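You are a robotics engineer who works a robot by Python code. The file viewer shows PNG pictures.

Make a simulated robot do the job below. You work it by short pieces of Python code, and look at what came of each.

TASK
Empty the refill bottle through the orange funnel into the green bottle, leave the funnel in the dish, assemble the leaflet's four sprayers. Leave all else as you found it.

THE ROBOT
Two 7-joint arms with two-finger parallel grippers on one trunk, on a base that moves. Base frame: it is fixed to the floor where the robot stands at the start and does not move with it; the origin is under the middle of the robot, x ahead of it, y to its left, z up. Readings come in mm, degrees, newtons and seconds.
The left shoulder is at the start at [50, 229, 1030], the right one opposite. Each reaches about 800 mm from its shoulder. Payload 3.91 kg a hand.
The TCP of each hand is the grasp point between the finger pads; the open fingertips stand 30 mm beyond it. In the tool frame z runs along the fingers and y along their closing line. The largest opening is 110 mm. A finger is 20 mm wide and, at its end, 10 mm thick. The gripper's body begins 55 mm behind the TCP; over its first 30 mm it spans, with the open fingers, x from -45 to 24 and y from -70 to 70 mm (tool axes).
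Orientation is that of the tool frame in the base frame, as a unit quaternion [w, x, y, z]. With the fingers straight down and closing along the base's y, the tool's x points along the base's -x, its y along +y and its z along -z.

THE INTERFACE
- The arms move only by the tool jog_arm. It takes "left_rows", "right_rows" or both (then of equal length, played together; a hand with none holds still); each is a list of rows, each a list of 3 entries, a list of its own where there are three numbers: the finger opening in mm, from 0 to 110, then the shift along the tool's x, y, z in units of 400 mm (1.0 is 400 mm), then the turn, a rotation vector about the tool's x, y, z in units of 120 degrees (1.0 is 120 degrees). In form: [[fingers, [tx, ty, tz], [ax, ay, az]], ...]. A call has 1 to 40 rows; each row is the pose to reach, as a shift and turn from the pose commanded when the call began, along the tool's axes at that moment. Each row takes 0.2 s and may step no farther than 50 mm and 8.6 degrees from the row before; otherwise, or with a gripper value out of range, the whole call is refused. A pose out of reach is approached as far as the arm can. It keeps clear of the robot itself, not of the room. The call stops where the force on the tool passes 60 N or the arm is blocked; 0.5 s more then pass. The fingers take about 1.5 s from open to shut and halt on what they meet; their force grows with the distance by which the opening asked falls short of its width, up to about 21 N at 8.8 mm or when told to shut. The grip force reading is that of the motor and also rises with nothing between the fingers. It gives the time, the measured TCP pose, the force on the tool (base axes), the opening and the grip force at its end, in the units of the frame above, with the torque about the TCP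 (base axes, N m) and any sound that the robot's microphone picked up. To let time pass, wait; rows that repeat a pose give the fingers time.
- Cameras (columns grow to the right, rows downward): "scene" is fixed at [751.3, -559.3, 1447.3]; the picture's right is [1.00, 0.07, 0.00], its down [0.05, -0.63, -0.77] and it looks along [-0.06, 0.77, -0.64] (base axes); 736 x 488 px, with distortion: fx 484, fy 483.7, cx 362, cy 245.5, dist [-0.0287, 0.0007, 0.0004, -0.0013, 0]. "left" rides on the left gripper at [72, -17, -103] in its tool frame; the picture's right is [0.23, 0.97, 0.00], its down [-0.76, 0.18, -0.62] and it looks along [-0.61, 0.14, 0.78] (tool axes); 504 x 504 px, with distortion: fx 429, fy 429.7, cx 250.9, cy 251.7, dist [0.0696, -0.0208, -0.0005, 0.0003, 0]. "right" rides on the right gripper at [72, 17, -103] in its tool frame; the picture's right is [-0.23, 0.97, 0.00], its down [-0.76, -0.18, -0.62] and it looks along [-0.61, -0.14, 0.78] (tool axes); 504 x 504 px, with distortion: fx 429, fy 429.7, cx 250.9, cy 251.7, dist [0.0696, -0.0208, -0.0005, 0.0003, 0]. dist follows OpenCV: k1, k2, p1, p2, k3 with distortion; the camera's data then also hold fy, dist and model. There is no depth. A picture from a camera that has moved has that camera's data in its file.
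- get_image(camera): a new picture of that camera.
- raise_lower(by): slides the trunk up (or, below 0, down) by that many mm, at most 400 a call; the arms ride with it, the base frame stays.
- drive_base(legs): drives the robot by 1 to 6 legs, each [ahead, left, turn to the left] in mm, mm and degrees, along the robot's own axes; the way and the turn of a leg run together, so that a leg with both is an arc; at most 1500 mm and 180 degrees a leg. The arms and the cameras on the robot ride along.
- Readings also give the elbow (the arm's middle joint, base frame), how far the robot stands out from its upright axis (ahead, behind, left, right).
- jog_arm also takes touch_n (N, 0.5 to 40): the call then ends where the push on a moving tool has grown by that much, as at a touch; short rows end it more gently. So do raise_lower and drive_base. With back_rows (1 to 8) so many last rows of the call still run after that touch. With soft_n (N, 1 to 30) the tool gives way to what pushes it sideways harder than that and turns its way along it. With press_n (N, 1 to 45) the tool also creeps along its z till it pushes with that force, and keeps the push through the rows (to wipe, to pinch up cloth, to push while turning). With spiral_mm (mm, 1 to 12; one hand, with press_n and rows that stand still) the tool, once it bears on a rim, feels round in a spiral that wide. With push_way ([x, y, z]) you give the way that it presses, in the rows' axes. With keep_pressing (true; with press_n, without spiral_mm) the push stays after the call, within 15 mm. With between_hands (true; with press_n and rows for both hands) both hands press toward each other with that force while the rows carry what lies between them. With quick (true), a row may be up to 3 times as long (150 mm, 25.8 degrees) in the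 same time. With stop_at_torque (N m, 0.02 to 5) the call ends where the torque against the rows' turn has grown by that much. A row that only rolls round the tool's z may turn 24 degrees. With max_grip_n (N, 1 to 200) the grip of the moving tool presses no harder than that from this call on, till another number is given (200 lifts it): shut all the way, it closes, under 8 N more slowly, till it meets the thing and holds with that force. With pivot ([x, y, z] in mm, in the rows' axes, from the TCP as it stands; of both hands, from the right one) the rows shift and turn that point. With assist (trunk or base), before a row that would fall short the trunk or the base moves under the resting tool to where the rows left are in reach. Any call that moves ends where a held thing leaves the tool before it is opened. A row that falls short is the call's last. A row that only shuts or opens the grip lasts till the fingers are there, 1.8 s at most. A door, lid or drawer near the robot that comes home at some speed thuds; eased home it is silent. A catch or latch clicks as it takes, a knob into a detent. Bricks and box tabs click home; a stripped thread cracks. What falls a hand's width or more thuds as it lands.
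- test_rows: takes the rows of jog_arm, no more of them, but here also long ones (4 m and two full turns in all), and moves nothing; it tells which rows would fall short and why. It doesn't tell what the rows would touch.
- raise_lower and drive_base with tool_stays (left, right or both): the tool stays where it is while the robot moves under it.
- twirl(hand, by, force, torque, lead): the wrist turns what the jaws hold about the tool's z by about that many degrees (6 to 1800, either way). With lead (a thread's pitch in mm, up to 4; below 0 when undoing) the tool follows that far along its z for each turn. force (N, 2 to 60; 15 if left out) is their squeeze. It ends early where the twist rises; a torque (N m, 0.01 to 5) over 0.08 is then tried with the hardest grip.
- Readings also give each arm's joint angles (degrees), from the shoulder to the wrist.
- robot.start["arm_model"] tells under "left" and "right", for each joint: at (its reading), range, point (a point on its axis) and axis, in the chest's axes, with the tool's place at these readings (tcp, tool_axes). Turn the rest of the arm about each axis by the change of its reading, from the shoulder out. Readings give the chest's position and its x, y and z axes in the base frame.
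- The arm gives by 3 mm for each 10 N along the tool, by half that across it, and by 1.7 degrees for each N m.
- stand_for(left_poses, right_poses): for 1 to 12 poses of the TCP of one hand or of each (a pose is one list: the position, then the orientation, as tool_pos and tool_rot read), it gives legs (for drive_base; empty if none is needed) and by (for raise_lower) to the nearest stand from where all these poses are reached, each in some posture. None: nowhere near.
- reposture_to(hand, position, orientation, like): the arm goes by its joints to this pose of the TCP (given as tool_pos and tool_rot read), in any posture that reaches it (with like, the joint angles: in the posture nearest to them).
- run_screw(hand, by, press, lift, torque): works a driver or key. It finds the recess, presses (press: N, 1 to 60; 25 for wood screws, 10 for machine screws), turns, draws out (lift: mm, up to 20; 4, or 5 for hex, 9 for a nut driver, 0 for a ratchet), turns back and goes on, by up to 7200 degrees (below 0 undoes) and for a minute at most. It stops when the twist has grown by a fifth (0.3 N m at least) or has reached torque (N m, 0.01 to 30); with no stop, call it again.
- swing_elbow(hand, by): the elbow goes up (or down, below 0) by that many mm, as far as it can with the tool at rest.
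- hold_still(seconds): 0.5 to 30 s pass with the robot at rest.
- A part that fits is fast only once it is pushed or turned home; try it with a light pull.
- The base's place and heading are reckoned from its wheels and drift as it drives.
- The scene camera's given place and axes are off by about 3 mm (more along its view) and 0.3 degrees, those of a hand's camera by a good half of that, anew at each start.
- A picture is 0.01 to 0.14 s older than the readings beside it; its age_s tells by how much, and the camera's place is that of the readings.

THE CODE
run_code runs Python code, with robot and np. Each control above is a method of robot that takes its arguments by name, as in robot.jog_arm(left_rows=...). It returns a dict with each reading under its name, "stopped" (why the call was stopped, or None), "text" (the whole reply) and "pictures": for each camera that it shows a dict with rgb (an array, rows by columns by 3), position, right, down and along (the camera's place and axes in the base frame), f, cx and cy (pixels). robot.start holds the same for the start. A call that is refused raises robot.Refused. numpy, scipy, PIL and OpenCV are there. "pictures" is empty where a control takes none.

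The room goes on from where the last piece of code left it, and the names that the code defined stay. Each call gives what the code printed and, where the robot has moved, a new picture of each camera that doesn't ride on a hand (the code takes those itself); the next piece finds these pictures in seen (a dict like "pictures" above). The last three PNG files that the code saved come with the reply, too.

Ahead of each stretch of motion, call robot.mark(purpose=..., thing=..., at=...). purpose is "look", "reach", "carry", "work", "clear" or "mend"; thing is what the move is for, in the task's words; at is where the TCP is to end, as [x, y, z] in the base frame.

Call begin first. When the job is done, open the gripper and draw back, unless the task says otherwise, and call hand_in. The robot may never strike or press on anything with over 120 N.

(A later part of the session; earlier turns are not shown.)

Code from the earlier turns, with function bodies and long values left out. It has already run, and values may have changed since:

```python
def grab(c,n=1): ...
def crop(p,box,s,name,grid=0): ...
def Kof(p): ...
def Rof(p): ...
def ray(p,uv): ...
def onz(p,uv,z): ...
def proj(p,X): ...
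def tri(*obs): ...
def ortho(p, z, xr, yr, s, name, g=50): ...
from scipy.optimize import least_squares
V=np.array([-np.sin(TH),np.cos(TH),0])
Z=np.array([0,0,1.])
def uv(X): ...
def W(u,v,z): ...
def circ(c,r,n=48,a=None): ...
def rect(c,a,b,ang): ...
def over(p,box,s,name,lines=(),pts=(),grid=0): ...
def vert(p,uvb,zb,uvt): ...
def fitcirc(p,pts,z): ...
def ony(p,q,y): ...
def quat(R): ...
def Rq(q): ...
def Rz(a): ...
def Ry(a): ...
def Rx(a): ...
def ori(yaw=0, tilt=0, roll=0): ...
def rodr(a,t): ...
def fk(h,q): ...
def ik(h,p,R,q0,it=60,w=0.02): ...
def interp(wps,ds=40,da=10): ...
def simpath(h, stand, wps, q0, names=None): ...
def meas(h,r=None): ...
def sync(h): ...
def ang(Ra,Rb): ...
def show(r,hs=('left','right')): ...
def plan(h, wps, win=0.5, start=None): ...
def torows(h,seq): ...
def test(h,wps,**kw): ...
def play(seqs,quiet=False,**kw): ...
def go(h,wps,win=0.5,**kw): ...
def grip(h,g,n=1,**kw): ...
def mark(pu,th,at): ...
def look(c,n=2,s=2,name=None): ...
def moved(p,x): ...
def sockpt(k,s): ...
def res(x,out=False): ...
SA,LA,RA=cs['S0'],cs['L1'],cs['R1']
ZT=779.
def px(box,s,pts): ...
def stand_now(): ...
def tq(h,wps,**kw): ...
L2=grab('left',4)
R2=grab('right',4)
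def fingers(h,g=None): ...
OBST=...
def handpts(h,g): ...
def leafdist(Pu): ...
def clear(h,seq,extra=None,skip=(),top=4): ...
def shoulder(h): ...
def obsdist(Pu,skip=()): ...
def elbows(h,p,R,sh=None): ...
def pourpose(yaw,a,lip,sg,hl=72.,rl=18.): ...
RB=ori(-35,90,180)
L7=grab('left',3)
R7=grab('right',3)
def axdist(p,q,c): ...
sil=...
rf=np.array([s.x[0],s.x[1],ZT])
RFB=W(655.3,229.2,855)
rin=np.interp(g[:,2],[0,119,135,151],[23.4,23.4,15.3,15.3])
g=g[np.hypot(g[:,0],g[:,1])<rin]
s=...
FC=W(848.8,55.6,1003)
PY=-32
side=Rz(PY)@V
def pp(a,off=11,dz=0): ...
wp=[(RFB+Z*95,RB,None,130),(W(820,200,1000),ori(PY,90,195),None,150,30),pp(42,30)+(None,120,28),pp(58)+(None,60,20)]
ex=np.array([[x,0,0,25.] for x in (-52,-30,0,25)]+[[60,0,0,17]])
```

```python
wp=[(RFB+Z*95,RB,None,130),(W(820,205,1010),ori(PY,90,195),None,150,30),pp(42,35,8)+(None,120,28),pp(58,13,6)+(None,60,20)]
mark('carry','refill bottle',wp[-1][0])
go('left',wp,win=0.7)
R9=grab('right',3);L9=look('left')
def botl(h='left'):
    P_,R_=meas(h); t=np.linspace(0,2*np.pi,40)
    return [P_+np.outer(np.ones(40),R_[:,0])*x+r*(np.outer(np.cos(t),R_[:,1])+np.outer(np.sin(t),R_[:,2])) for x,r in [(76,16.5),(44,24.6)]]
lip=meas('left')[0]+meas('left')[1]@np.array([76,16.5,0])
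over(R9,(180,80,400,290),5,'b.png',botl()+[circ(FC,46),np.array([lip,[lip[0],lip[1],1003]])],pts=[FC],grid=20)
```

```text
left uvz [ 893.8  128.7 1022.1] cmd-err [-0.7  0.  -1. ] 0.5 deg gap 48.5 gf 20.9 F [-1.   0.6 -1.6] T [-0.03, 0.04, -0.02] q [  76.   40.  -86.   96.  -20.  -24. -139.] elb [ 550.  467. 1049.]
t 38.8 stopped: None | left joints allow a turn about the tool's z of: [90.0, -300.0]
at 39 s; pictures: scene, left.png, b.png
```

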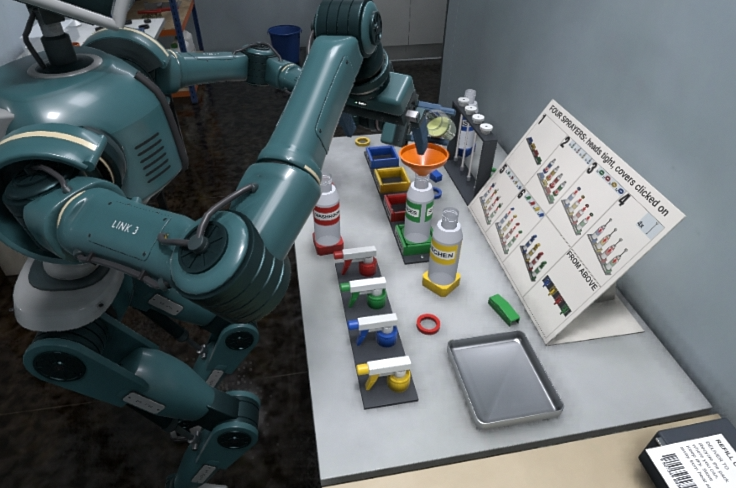

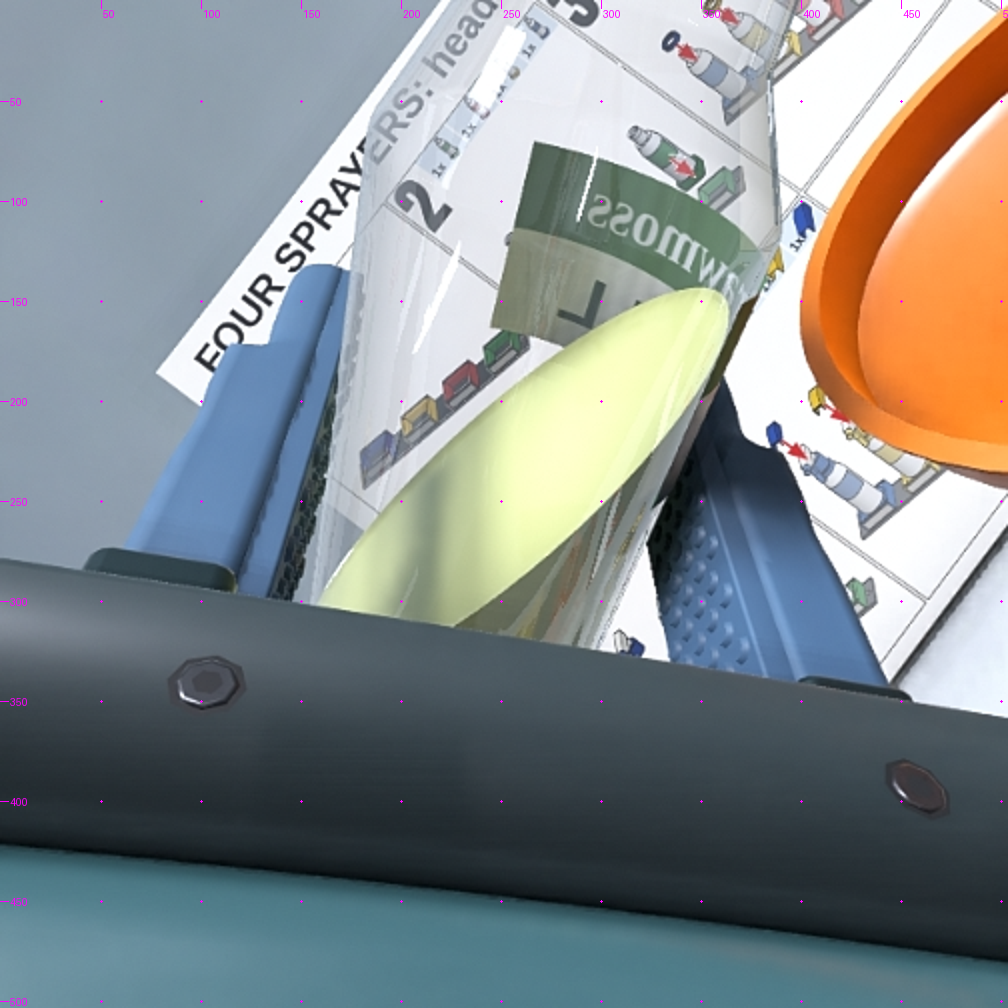

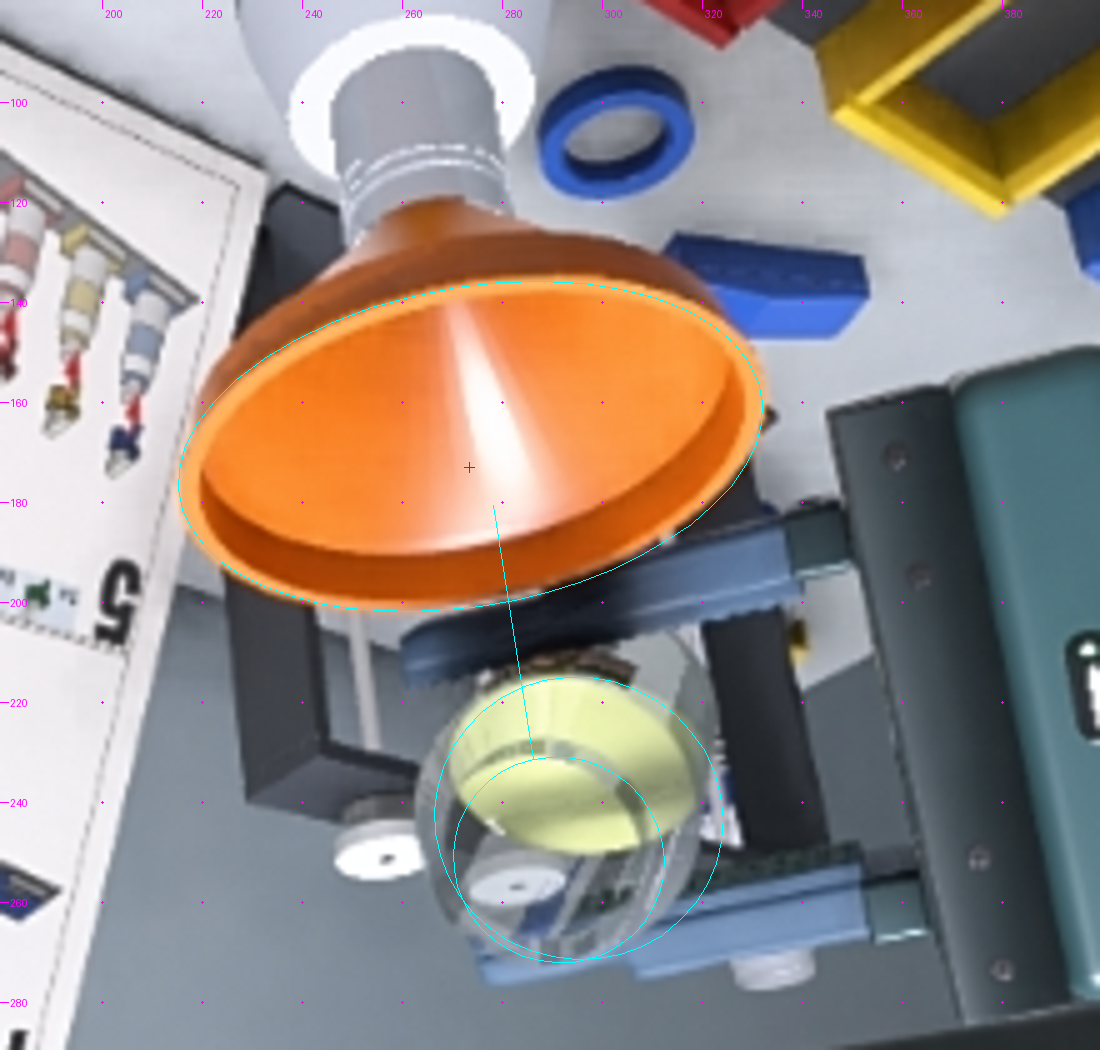

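```python
mark('work','refill bottle',pp(85)[0])
go('left',[pp(70,11,2)+(None,60,10),pp(77,11,1)+(None,60,5),pp(85)+(None,60,1.4)],win=0.4)
Ra=grab('right',1); crop(Ra,(180,40,400,290),4,'b.png'); La=look('left',1)
```

```text
left uvz [ 895.8  131.3 1031.3] cmd-err [ 0.3  0.9 -1.5] 0.3 deg gap 48.5 gf 20.2 F [-0.7 -0.8 -0.8] T [0.0, -0.02, 0.0] q [  86.   40.  -98.   96.  -26.  -26. -152.] elb [ 557.  468. 1087.]
t 48.0 stopped: None | left joints allow a turn about the tool's z of: [70.0, -340.0]
at 49 s; pictures: scene, b.png, left.png
```

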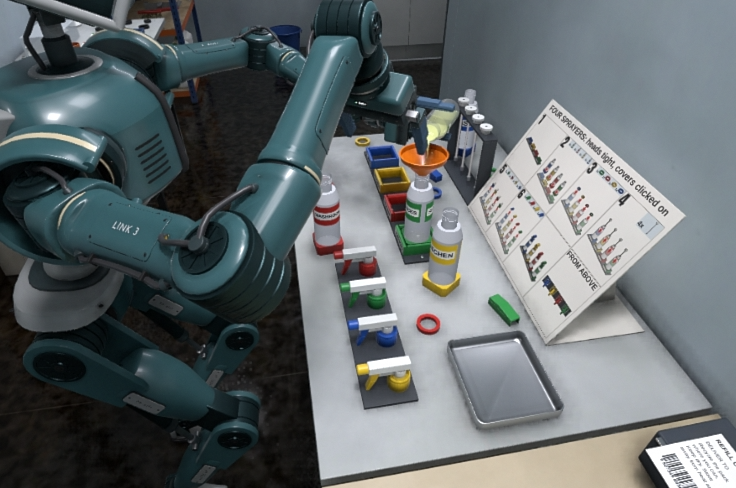

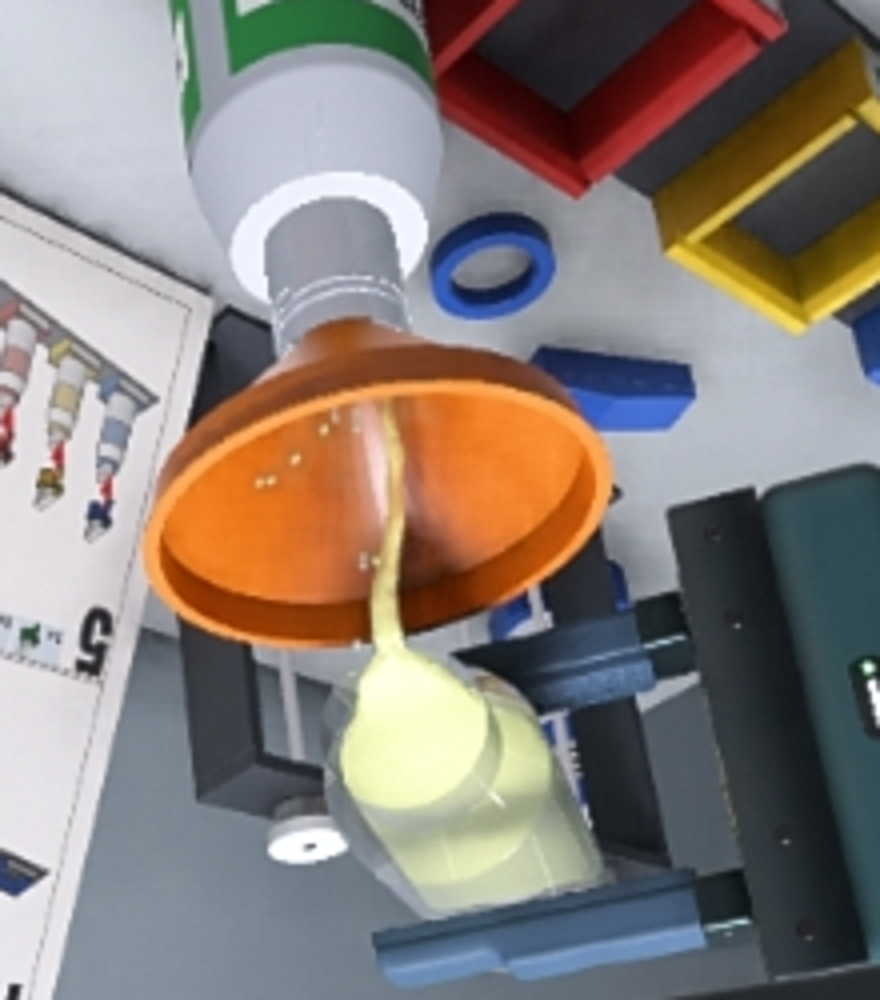

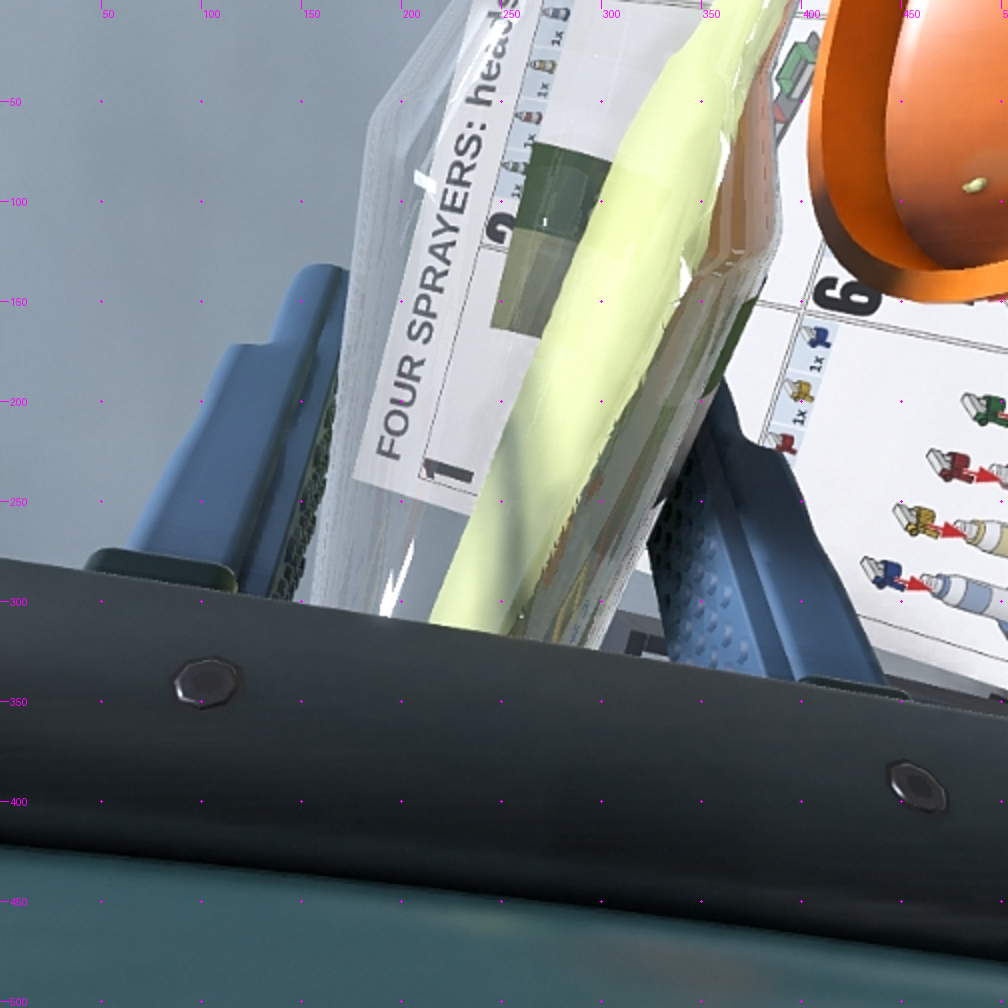

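```python
mark('work','refill bottle',pp(94)[0])
go('left',[pp(90)+(None,60,1.25),pp(94)+(None,60,1.25)],win=0.2)
Ra=grab('right',1); crop(Ra,(180,0,400,290),4,'b.png'); La=look('left',1)
```

```text
left uvz [ 894.5  126.9 1039.9] cmd-err [ 0.3 -1.4 -0.9] 0.3 deg gap 48.2 gf 20.4 F [ 0.4 -0.2  0.3] T [-0.02, 0.01, 0.0] q [  93.   39. -105.   97.  -26.  -28. -154.] elb [ 560.  464. 1110.]
t 56.7 stopped: None | left joints allow a turn about the tool's z of: [60.0, -350.0]
at 58 s; pictures: scene, b.png, left.png
```

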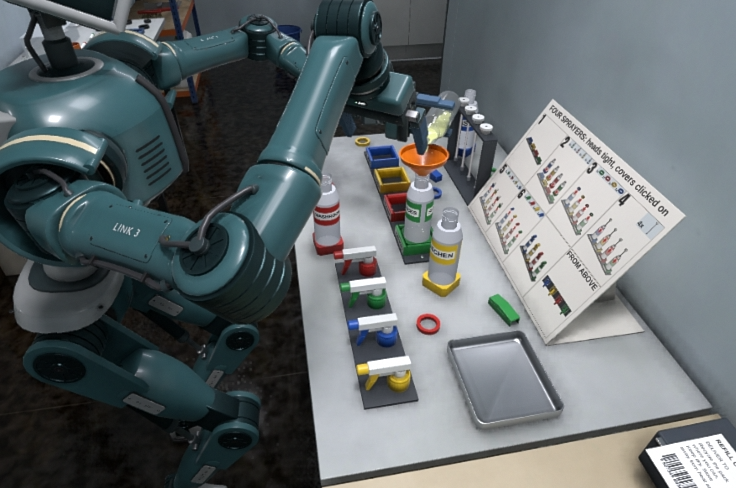

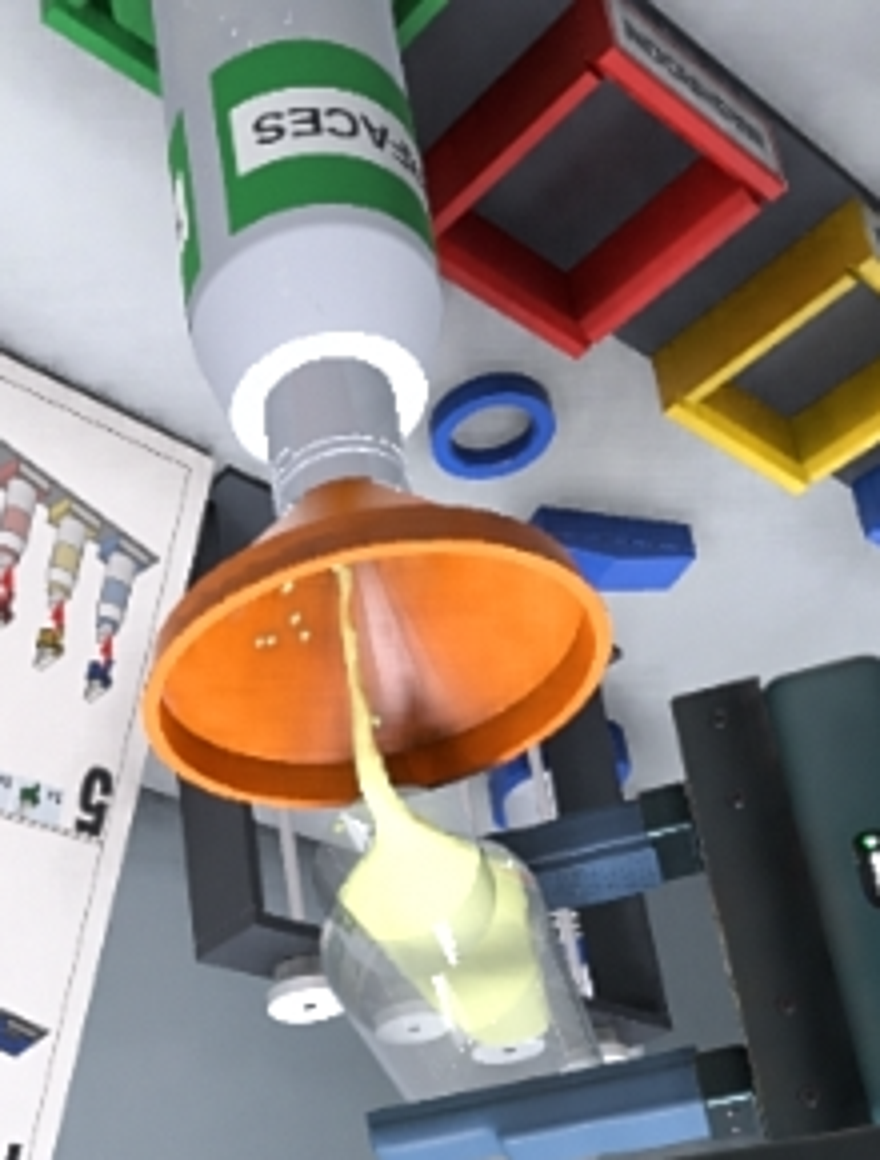

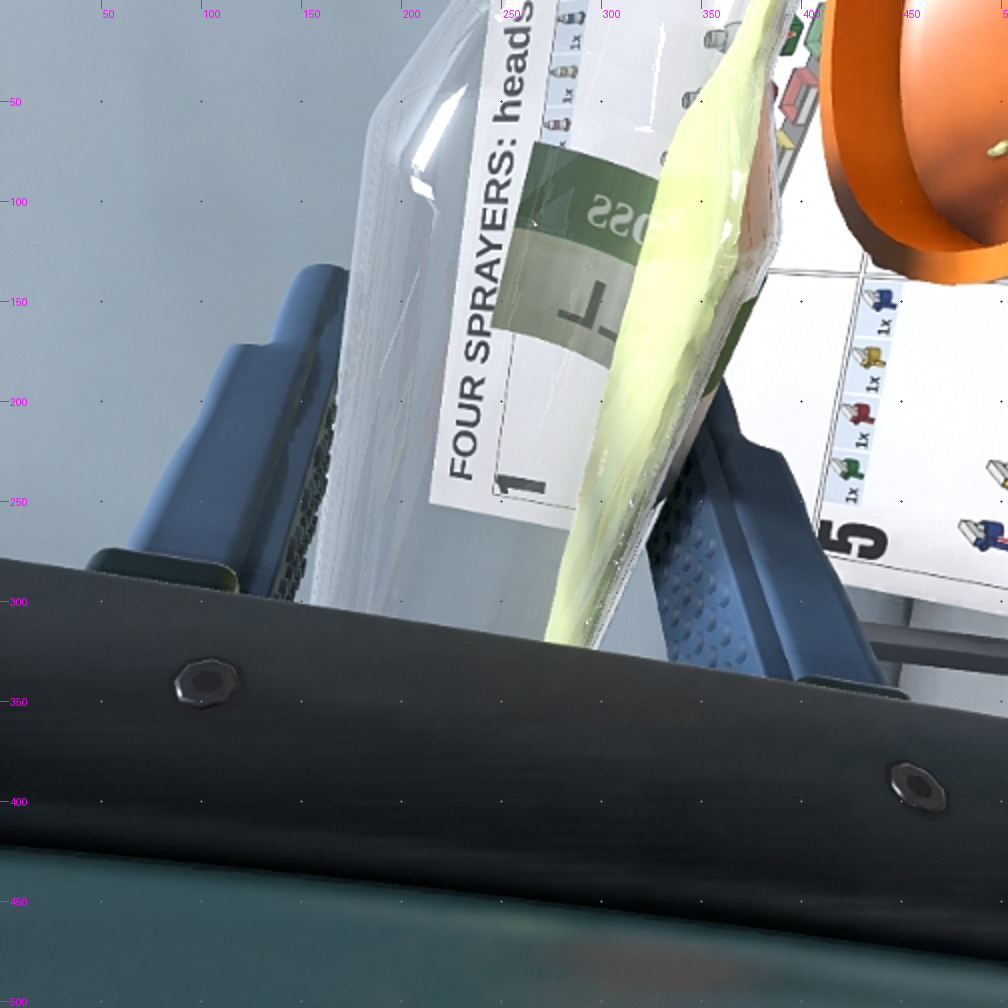

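```python
w=[pp(101)+(None,60,1.6),pp(112)+(None,60,4),pp(122)+(None,60,8),pp(132,10,1)+(None,60,8)]
print(tq('left',w))
mark('work','refill bottle',w[-1][0])
go('left',w,win=0.3)
r=robot.hold_still(seconds=3); show(r,['left'])
Ra=grab('right',1); crop(Ra,(180,0,400,330),3.5,'b.png'); La=look('left',1)
```

```text
(51, 'every row is in reach')
left uvz [ 878.3  100.4 1076.3] cmd-err [ 0.1 -2.2 -1.8] 0.2 deg gap 47.9 gf 20.4 F [-0.3 -0.2 -0.6] T [-0.01, -0.01, 0.0] q [ 116.   29. -130.  101.  -25.  -38. -170.] elb [ 560.  419. 1217.]
t 71.1 stopped: None | left joints allow a turn about the tool's z of: [20.0, -360.0]
left uvz [ 878.2  100.5 1076.5] cmd-err [ 0.  -2.2 -1.6] 0.3 deg gap 47.9 gf 20.2 F [ 0.1 -0.1  0.1] T [-0.02, -0.01, 0.03] q [ 116.   29. -130.  101.  -25.  -38. -170.] elb [ 560.  419. 1217.]
t 74.2 stopped: None |
at 74 s; pictures: scene, b.png, left.png
```

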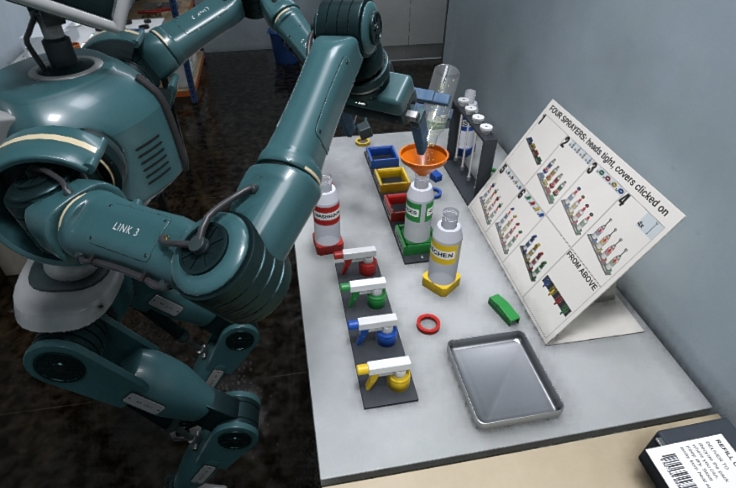

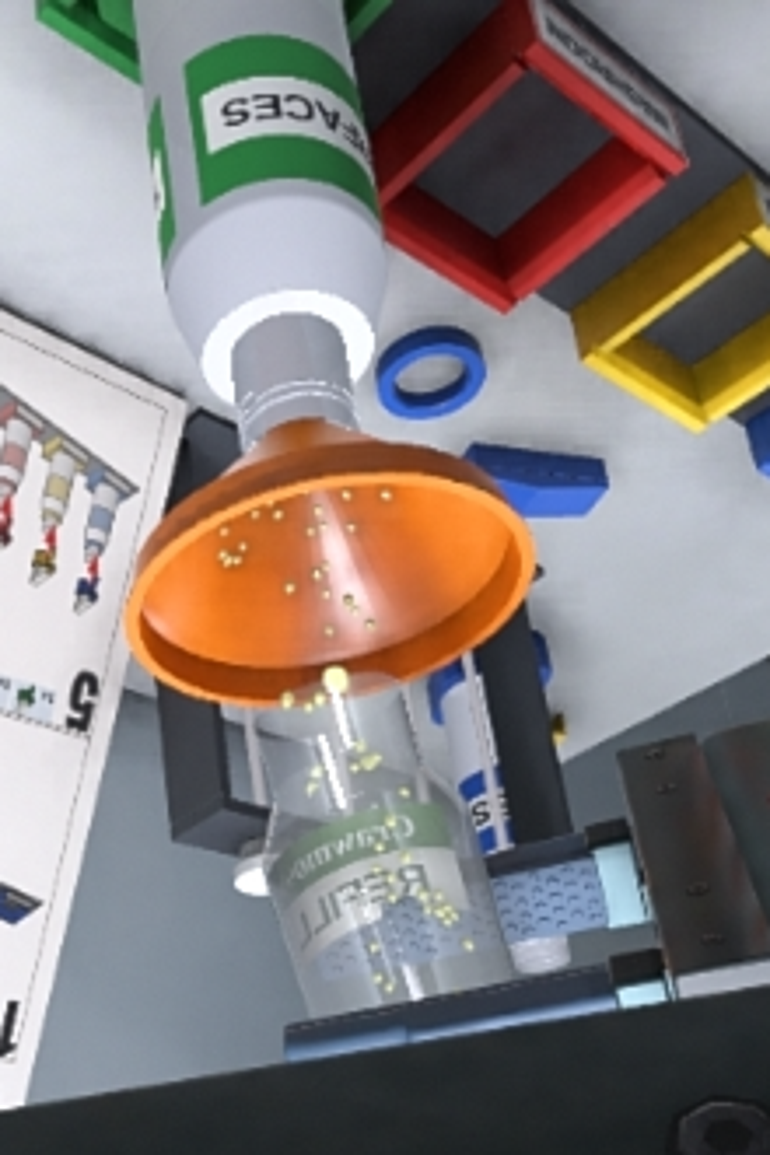

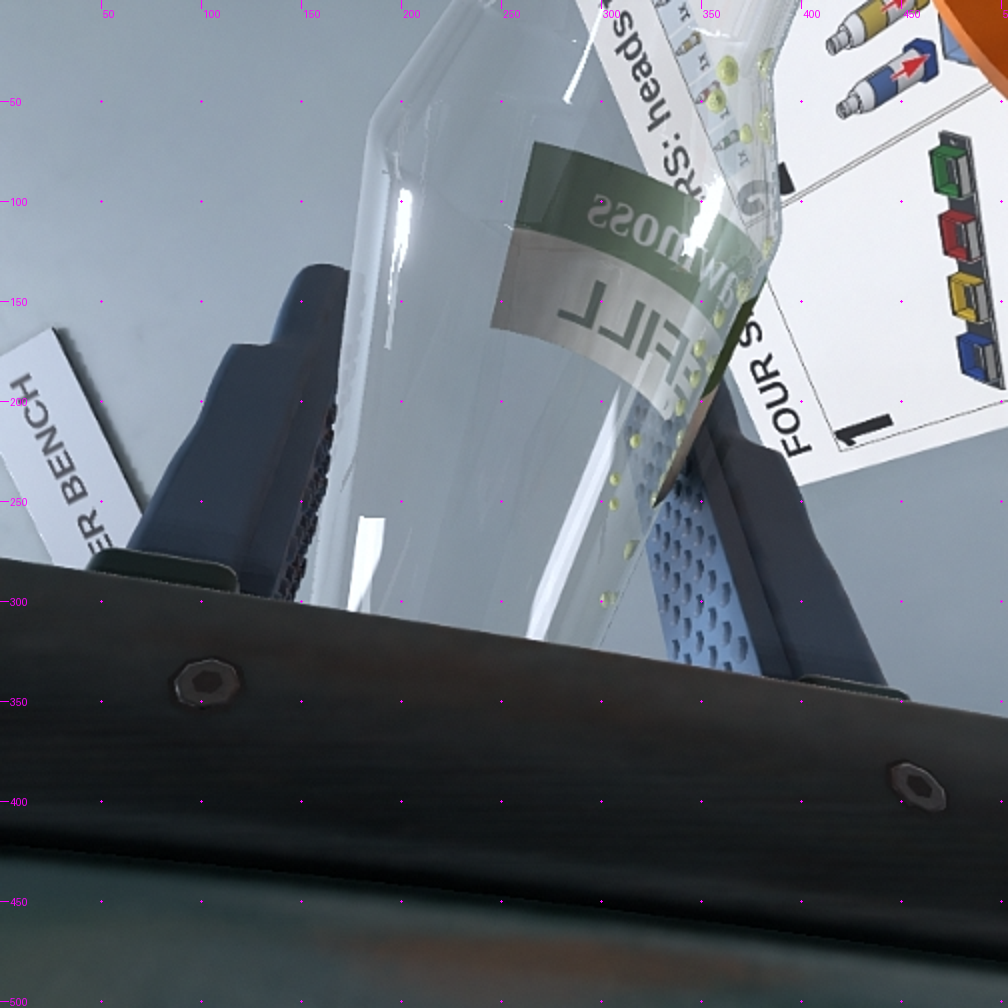

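```python
w=[pp(110,11,3)+(None,100,30),pp(80,11,8)+(None,100,35),pp(45,35,12)+(None,140,40),(W(800,215,1000),ori(PY,90,190),None,200,40),(RFB+Z*75,RB,None,200),(RFB+Z*12,RB,None,110),(RFB+Z*0.5,RB,None,30)]
t=tq('left',w);print(t); clear('left',plan('left',w),extra=ex,skip=('refill','table'),top=4)
if 'short' not in t[1]:
    mark('carry','refill bottle',RFB)
    go('left',w)
    La=look('left',1)
```

```text
(29, 'every row is in reach')
clear [('funnel', (15, 8, [25.0, 0.0, 0.0])), ('green', (50, 11, [16.0, 62.0, -63.0])), ('red', (65, 22, [5.0, 29.0, 25.0])), ('rack', (79, 12, [-52.0, 0.0, 0.0]))]
left uvz [655.3 230.1 854.8] cmd-err [ 0.   0.9 -0.7] 0.2 deg gap 47.9 gf 20.3 F [-0.1  0.2  0. ] T [0.0, 0.0, -0.01] q [ 29.  70. -80. 124. -86. -37. -45.] elb [369. 569. 998.]
t 80.4 stopped: None | left joints allow a turn about the tool's z of: [120.0, -210.0]
at 80 s; pictures: scene, left.png
```

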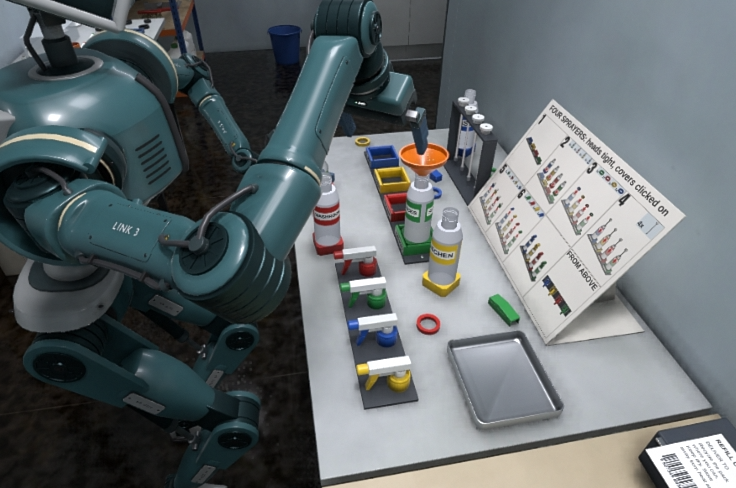

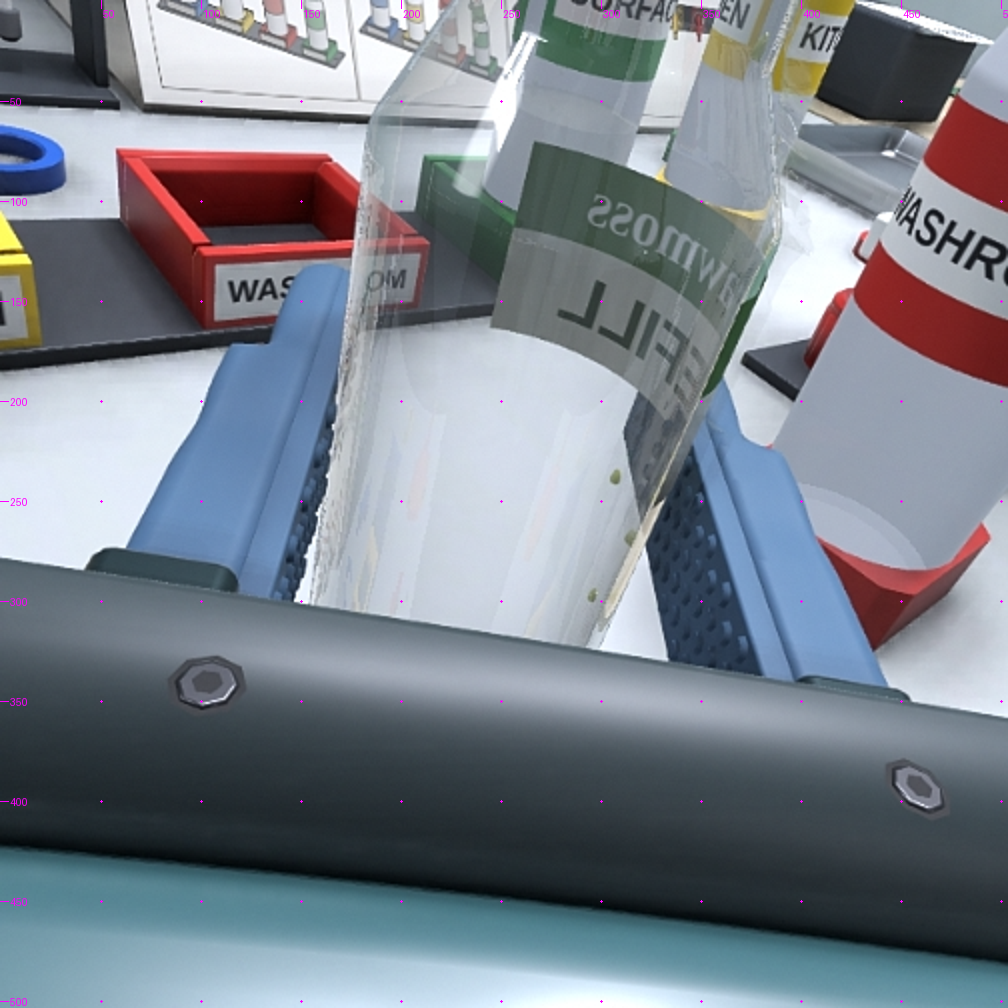

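```python
mark('clear','refill bottle',RFB)
grip('left',84)
crop(L2,(240,0,504,220),5,'a.png',20)
crop(R2,(210,80,400,290),6,'b.png',20)
for n,q in dict(FL=(447,342),BL=(521,329.5),BR=(564,407),FR=(478,424.5)).items(): print('dish',n,uv(onz(SA,q,ZT+20)))
print('dish floor',[uv(onz(SA,q,ZT+2)) for q in [(452,348),(517,339),(555,410)]])
```

```text
left uvz [655.3 230.1 854.7] cmd-err [ 0.   0.9 -0.8] 0.2 deg gap 83.9 gf 0.0 F [ 0.1  0.7 -1. ] T [-0.02, 0.03, 0.02] q [ 29.  70. -80. 124. -86. -37. -44.] elb [368. 566. 997.]
t 81.1 stopped: None | left joints allow a turn about the tool's z of: [120.0, -210.0]
dish FL [ 825.9 -231.7  799. ]
dish BL [ 961.7 -227.6  799. ]
dish BR [ 962.4 -382.   799. ]
dish FR [ 824.4 -386.3  799. ]
dish floor [array([ 836.9, -232.1,  781. ]), array([ 955.9, -232.9,  781. ]), array([ 956.5, -374.8,  781. ])]
at 81 s; pictures: scene, a.png, b.png
```

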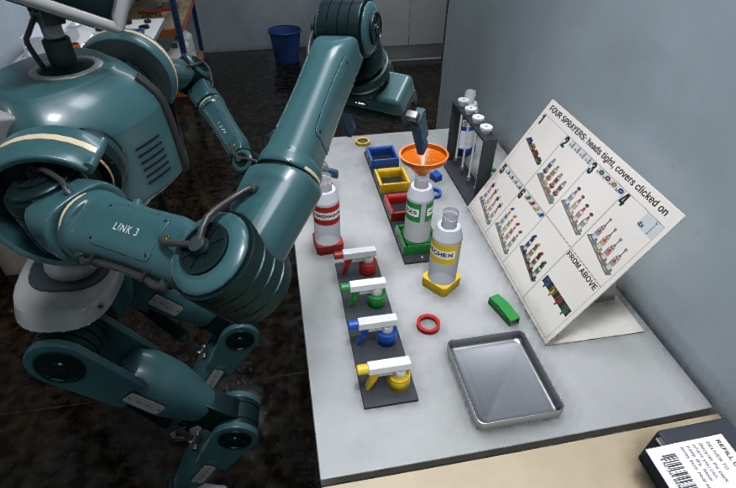

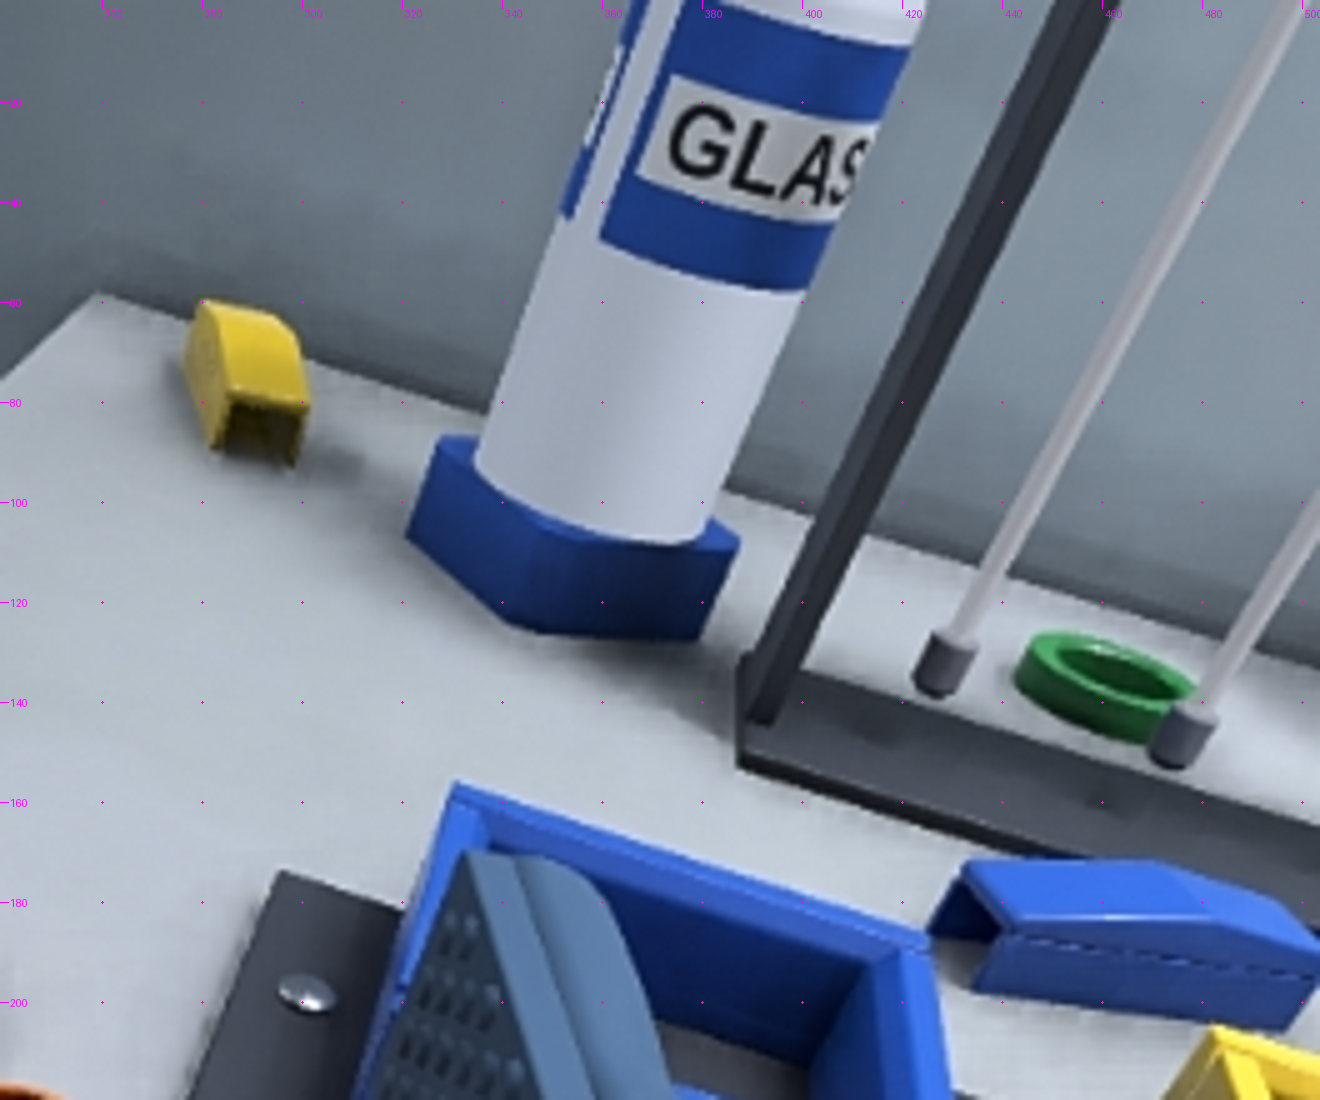

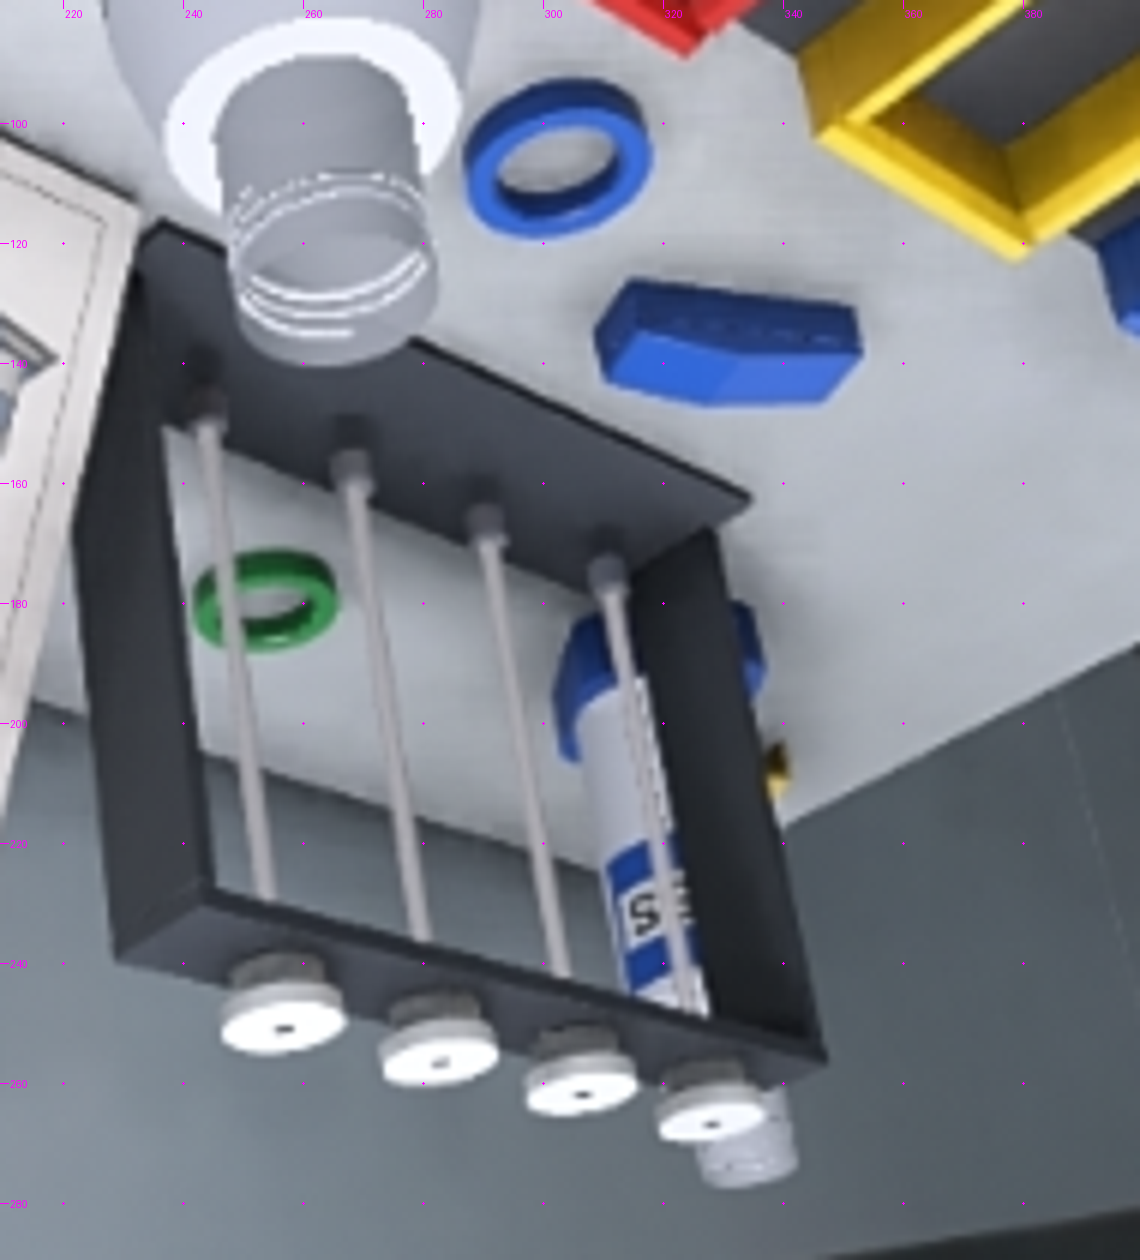

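```python
b2=lambda *q: px((210,80),6,q); a2=lambda *q: px((240,0),5,q)
for qr,qs in zip(b2((284,1028),(440,1062),(583,1094),(712,1124)),[(485.9,125.8),(478,116.2),(470.6,107),(463.3,98.9)]):
    X,e=tri((R2,qr),(SA,qs)); print('tube',uv(X),e)
X,e=tri((R2,b2((208,902))[0]),(SA,(483,140.7))); print('rack top FR',uv(X),e)
X,e=tri((R2,b2((116,958))[0]),(SA,(497,139.5))); print('rack top BR',uv(X),e)
X,e=tri((R2,b2((828,1060))[0]),(SA,(452.3,100.5))); print('rack top FL',uv(X),e)
X,e=tri((R2,b2((608,570))[0]),(L2,a2((940,680))[0])); print('tube4 end',uv(X),e)
print('gring',uv(onz(R2,b2((265,612))[0],ZT+9)),uv(onz(L2,a2((1113,670))[0],ZT+9)))
print('bring',uv(onz(R2,b2((558,173))[0],ZT+9)))
print('ycover',[uv(onz(L2,q,ZT)) for q in a2((212,452),(293,468),(184,360))])
print('blue foot',[uv(onz(L2,q,ZT)) for q in a2((405,537),(510,625),(545,634),(697,641))])
print('back corner',uv(onz(L2,a2((98,293))[0],ZT)))
print('bcover',[uv(onz(R2,q,ZT)) for q in b2((632,279),(853,305),(594,333))])
print('rcover',[uv(onz(LA,q,ZT)) for q in px((10,0),4,[(85,211),(372,166),(405,268)])])
print('gcover',[uv(onz(SA,q,ZT)) for q in px((300,200),5,[(943,517),(1050,630),(1096,613)])])
print('red foot',[uv(onz(L7,q,ZT)) for q in px((0,0),2.5,[(790,610),(925,714),(941,716)])],'neck',uv(onz(RA,(267.5,26),958)))
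print('yel foot',[uv(onz(RA,q,ZT)) for q in px((120,120),5,[(146,385),(243,264),(277,261),(424,368)])])
```

```text
tube [1034.9  207.   970.7] [0.3, 0.3]
tube [1034.6  255.9  971. ] [0.0, 0.0]
tube [1034.8  306.2  971.2] [0.4, 0.4]
tube [1032.5  352.5  972.7] [0.2, 0.2]
rack top FR [1018.1  173.1  953.5] [1.0, 1.0]
rack top BR [1050.9  173.8  953.2] [0.8, 0.8]
rack top FL [1018.6  389.   954. ] [0.5, 0.5]
tube4 end [1038.8  361.4  800.7] [0.8, 0.8]
gring [1120.   303.2  788. ] [1129.4  305.9  788. ]
bring [941.2 237.8 788. ]
ycover [array([1109.3,  532.4,  779. ]), array([1117.2,  512.5,  779. ]), array([1176.7,  554.6,  779. ])]
blue foot [array([1093.3,  479.6,  779. ]), array([1057.3,  449.7,  779. ]), array([1058.7,  441.4,  779. ]), array([1086. ,  406.1,  779. ])]
back corner [1213.1  588.8  779. ]
bcover [array([964.1, 292. , 779. ]), array([939.6, 350.6, 779. ]), array([984.1, 299.9, 779. ])]
rcover [array([681.9, 291.5, 779. ]), array([656.8, 353. , 779. ]), array([676.6, 360.5, 779. ])]
gcover [array([ 938.7, -139.4,  779. ]), array([ 956.4, -199.6,  779. ]), array([ 976.3, -194.8,  779. ])]
red foot [array([685.6, 112.4, 779. ]), array([634.3, 105.1, 779. ]), array([631.8, 100.9, 779. ])] neck [660.6  86.  958. ]
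yel foot [array([ 855.4, -105.4,  779. ]), array([827.9, -69. , 779. ]), array([828.9, -60.4, 779. ]), array([866.4, -33.6, 779. ])]
at 81 s; pictures: none, as the robot has not moved
```

```python
OBST['red']=('c',660.6,86,30,959);OBST['yellow']=('c',865,-69,30,959);OBST['green']=('c',848.5,56,29,962);OBST['refill']=('c',655.3,230,25,931)
OBST['rack']=('b',1018,1052,172,391,973);OBST['blue']=('c',1095,443,30,959)
FG=W(848.8,55.6,998.5)
for y in (30,40):
    R1_=ori(y,85); G=FG-R1_[:,2]*10
    w1=[(G-R1_[:,2]*85+Z*8,R1_,110,150,35),(G,R1_,110,90)]
    R2_=ori(0,22); D=W(918,-307,781+42.2)-R2_[:,2]*10
    w2=[(G+Z*68,R1_,None,120),(W(815,-110,1080),ori(y/2,85),None,200),(W(880,-290,1010),ori(0,72),None,200),(D+Z*50,R2_,None,150),(D,R2_,None,60)]
    print(y,tq('right',w1+w2)); clear('right',plan('right',w1+w2),top=6); elbows('right',G,R1_)
for y1,y2 in [(-200,-118),(-160,-78),(-120,-38)]:
    w=[(RFB+Z*105-RB[:,2]*10,RB,84,150),(W(680,200,1060),ori(-35,35,(180-(y1+215))*1.0),70,200,42),(W(661,86,1030),ori(y1,0),None,200,42),(W(661,86,965),ori(y1,0),None,200,42),(W(661,86,1030),ori(y1,0),None,200,42),(W(847,176,1030),ori(y2,0),None,200,42),(W(847,176,968),ori(y2,0),None,200,42)]
    print(y1,tq('left',w))
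```

```text
30 (39, 'right hand would fall short: row 10, 11, 12, 13, 14, 15, 16, 17, 18, 19, 20, 21, 22 (row 10: joint 5, 7 at its end (1 is at the shoulder); short by 4.0 mm and 1.0 degrees; another posture of the arm reaches the last pose; with assist the robot looks for a place from which the rows are in reach)')
clear [('funnel', (7, 14, [5.0, 60.0, 10.0])), ('table', (23, 38, [5.0, 60.0, 25.0])), ('yellow', (39, 13, [5.0, -63.0, -10.0])), ('green', (41, 13, [5.0, 60.0, 25.0])), ('red', (42, 11, [16.0, 62.0, -80.0])), ('heads', (53, 38, [72.0, 17.0, -103.0]))]
   swivel 45 elbow [ 588. -249. 1218.] red 64 bend 49
   swivel 70 elbow [ 588. -306. 1136.] red 64 bend 44
   swivel 90 elbow [ 576. -325. 1059.] red 64 bend 40
   swivel 110 elbow [ 555. -317.  983.] red 64 bend 38
   swivel 135 elbow [ 519. -274.  901.] red 64 bend 37
   swivel 160 elbow [ 479. -199.  849.] red 64 bend 39
40 (38, 'every row is in reach')
clear [('funnel', (7, 12, [-5.0, 60.0, 25.0])), ('table', (23, 37, [5.0, 60.0, 25.0])), ('yellow', (32, 12, [16.0, -62.0, -63.0])), ('green', (41, 12, [5.0, 60.0, 25.0])), ('heads', (53, 37, [72.0, 17.0, -103.0])), ('red', (56, 12, [16.0, 62.0, -80.0]))]
   swivel 45 elbow [ 583. -268. 1215.] red 92 bend 41
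   swivel 70 elbow [ 579. -323. 1135.] red 92 bend 30
   swivel 90 elbow [ 567. -341. 1060.] red 92 bend 24
   swivel 110 elbow [ 547. -332.  984.] red 92 bend 23
   swivel 135 elbow [ 516. -286.  904.] heads 72 bend 29
   swivel 160 elbow [ 484. -210.  853.] heads 59 bend 38
-200 (32, 'left hand would fall short: row 6, 7, 8, 9, 10, 11, 12, 13, 14, 15, 16, 17, 18, 19, 20 (row 6: joint 4 at its end (1 is at the shoulder); short by 8.0 mm and 3.0 degrees; another posture of the arm reaches the last pose; with assist the robot looks for a place from which the rows are in reach)')
-160 (34, 'left hand would fall short: row 6, 7, 8, 9, 10, 11, 12, 13, 14, 15, 16, 17, 18, 19, 20, 21, 22, 23, 24, 25, 26 (row 6: joint 4 at its end (1 is at the shoulder); short by 7.0 mm and 3.0 degrees; another posture of the arm reaches the last pose; with assist the robot looks for a place from which the rows are in reach)')
-120 (38, 'left hand would fall short: row 7, 8, 9, 10, 11, 12, 13, 14, 15, 16, 17, 18, 19, 20, 21, 22, 23, 24, 25, 26, 27, 28, 29, 30, 31 (row 7: joint 4 at its end (1 is at the shoulder); short by 11.0 mm and 9.0 degrees; another posture of the arm reaches the last pose; with assist the robot looks for a place from which the rows are in reach)')
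at 81 s; pictures: scene
```

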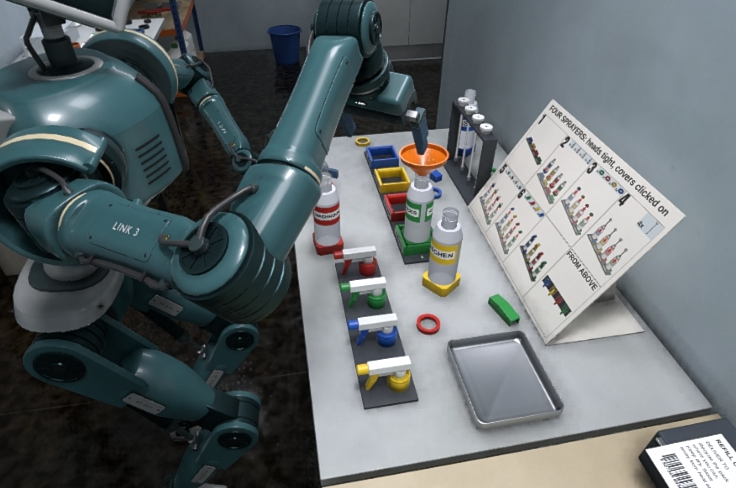

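```python
for y1,y2 in [(-200,-118),(-160,-78),(-120,-38),(-80,2),(-45,37)]:
    rr=(180-(y1+215))*1.0
    w=[(RFB+Z*50,ori(-35,76,180),84,150),(W(680,225,990),ori(-35,50,175),84,200,42),(W(690,190,1040),ori(-35,25,(175+rr)/2),70,200,42),(W(661,86,1030),ori(y1,0),None,200,42),(W(661,86,965),ori(y1,0),None,200,42),(W(661,86,1030),ori(y1,0),None,200,42),(W(847,176,1030),ori(y2,0),None,200,42),(W(847,176,968),ori(y2,0),None,200,42)]
    print(y1,tq('left',w))
clear('left',plan('left',w[:3]))
```

```text
-200 (29, 'every row is in reach')
-160 (31, 'every row is in reach')
-120 (35, 'every row is in reach')
-80 (39, 'every row is in reach')
-45 (43, 'every row is in reach')
clear [('refill', (15, 3, [-5.0, 50.0, -10.0])), ('table', (38, 0, [0.0, 0.0, -115.0])), ('red', (53, 4, [5.0, 47.0, 25.0])), ('socks', (110, 0, [-5.0, -47.0, 25.0]))]
at 81 s; pictures: scene
```

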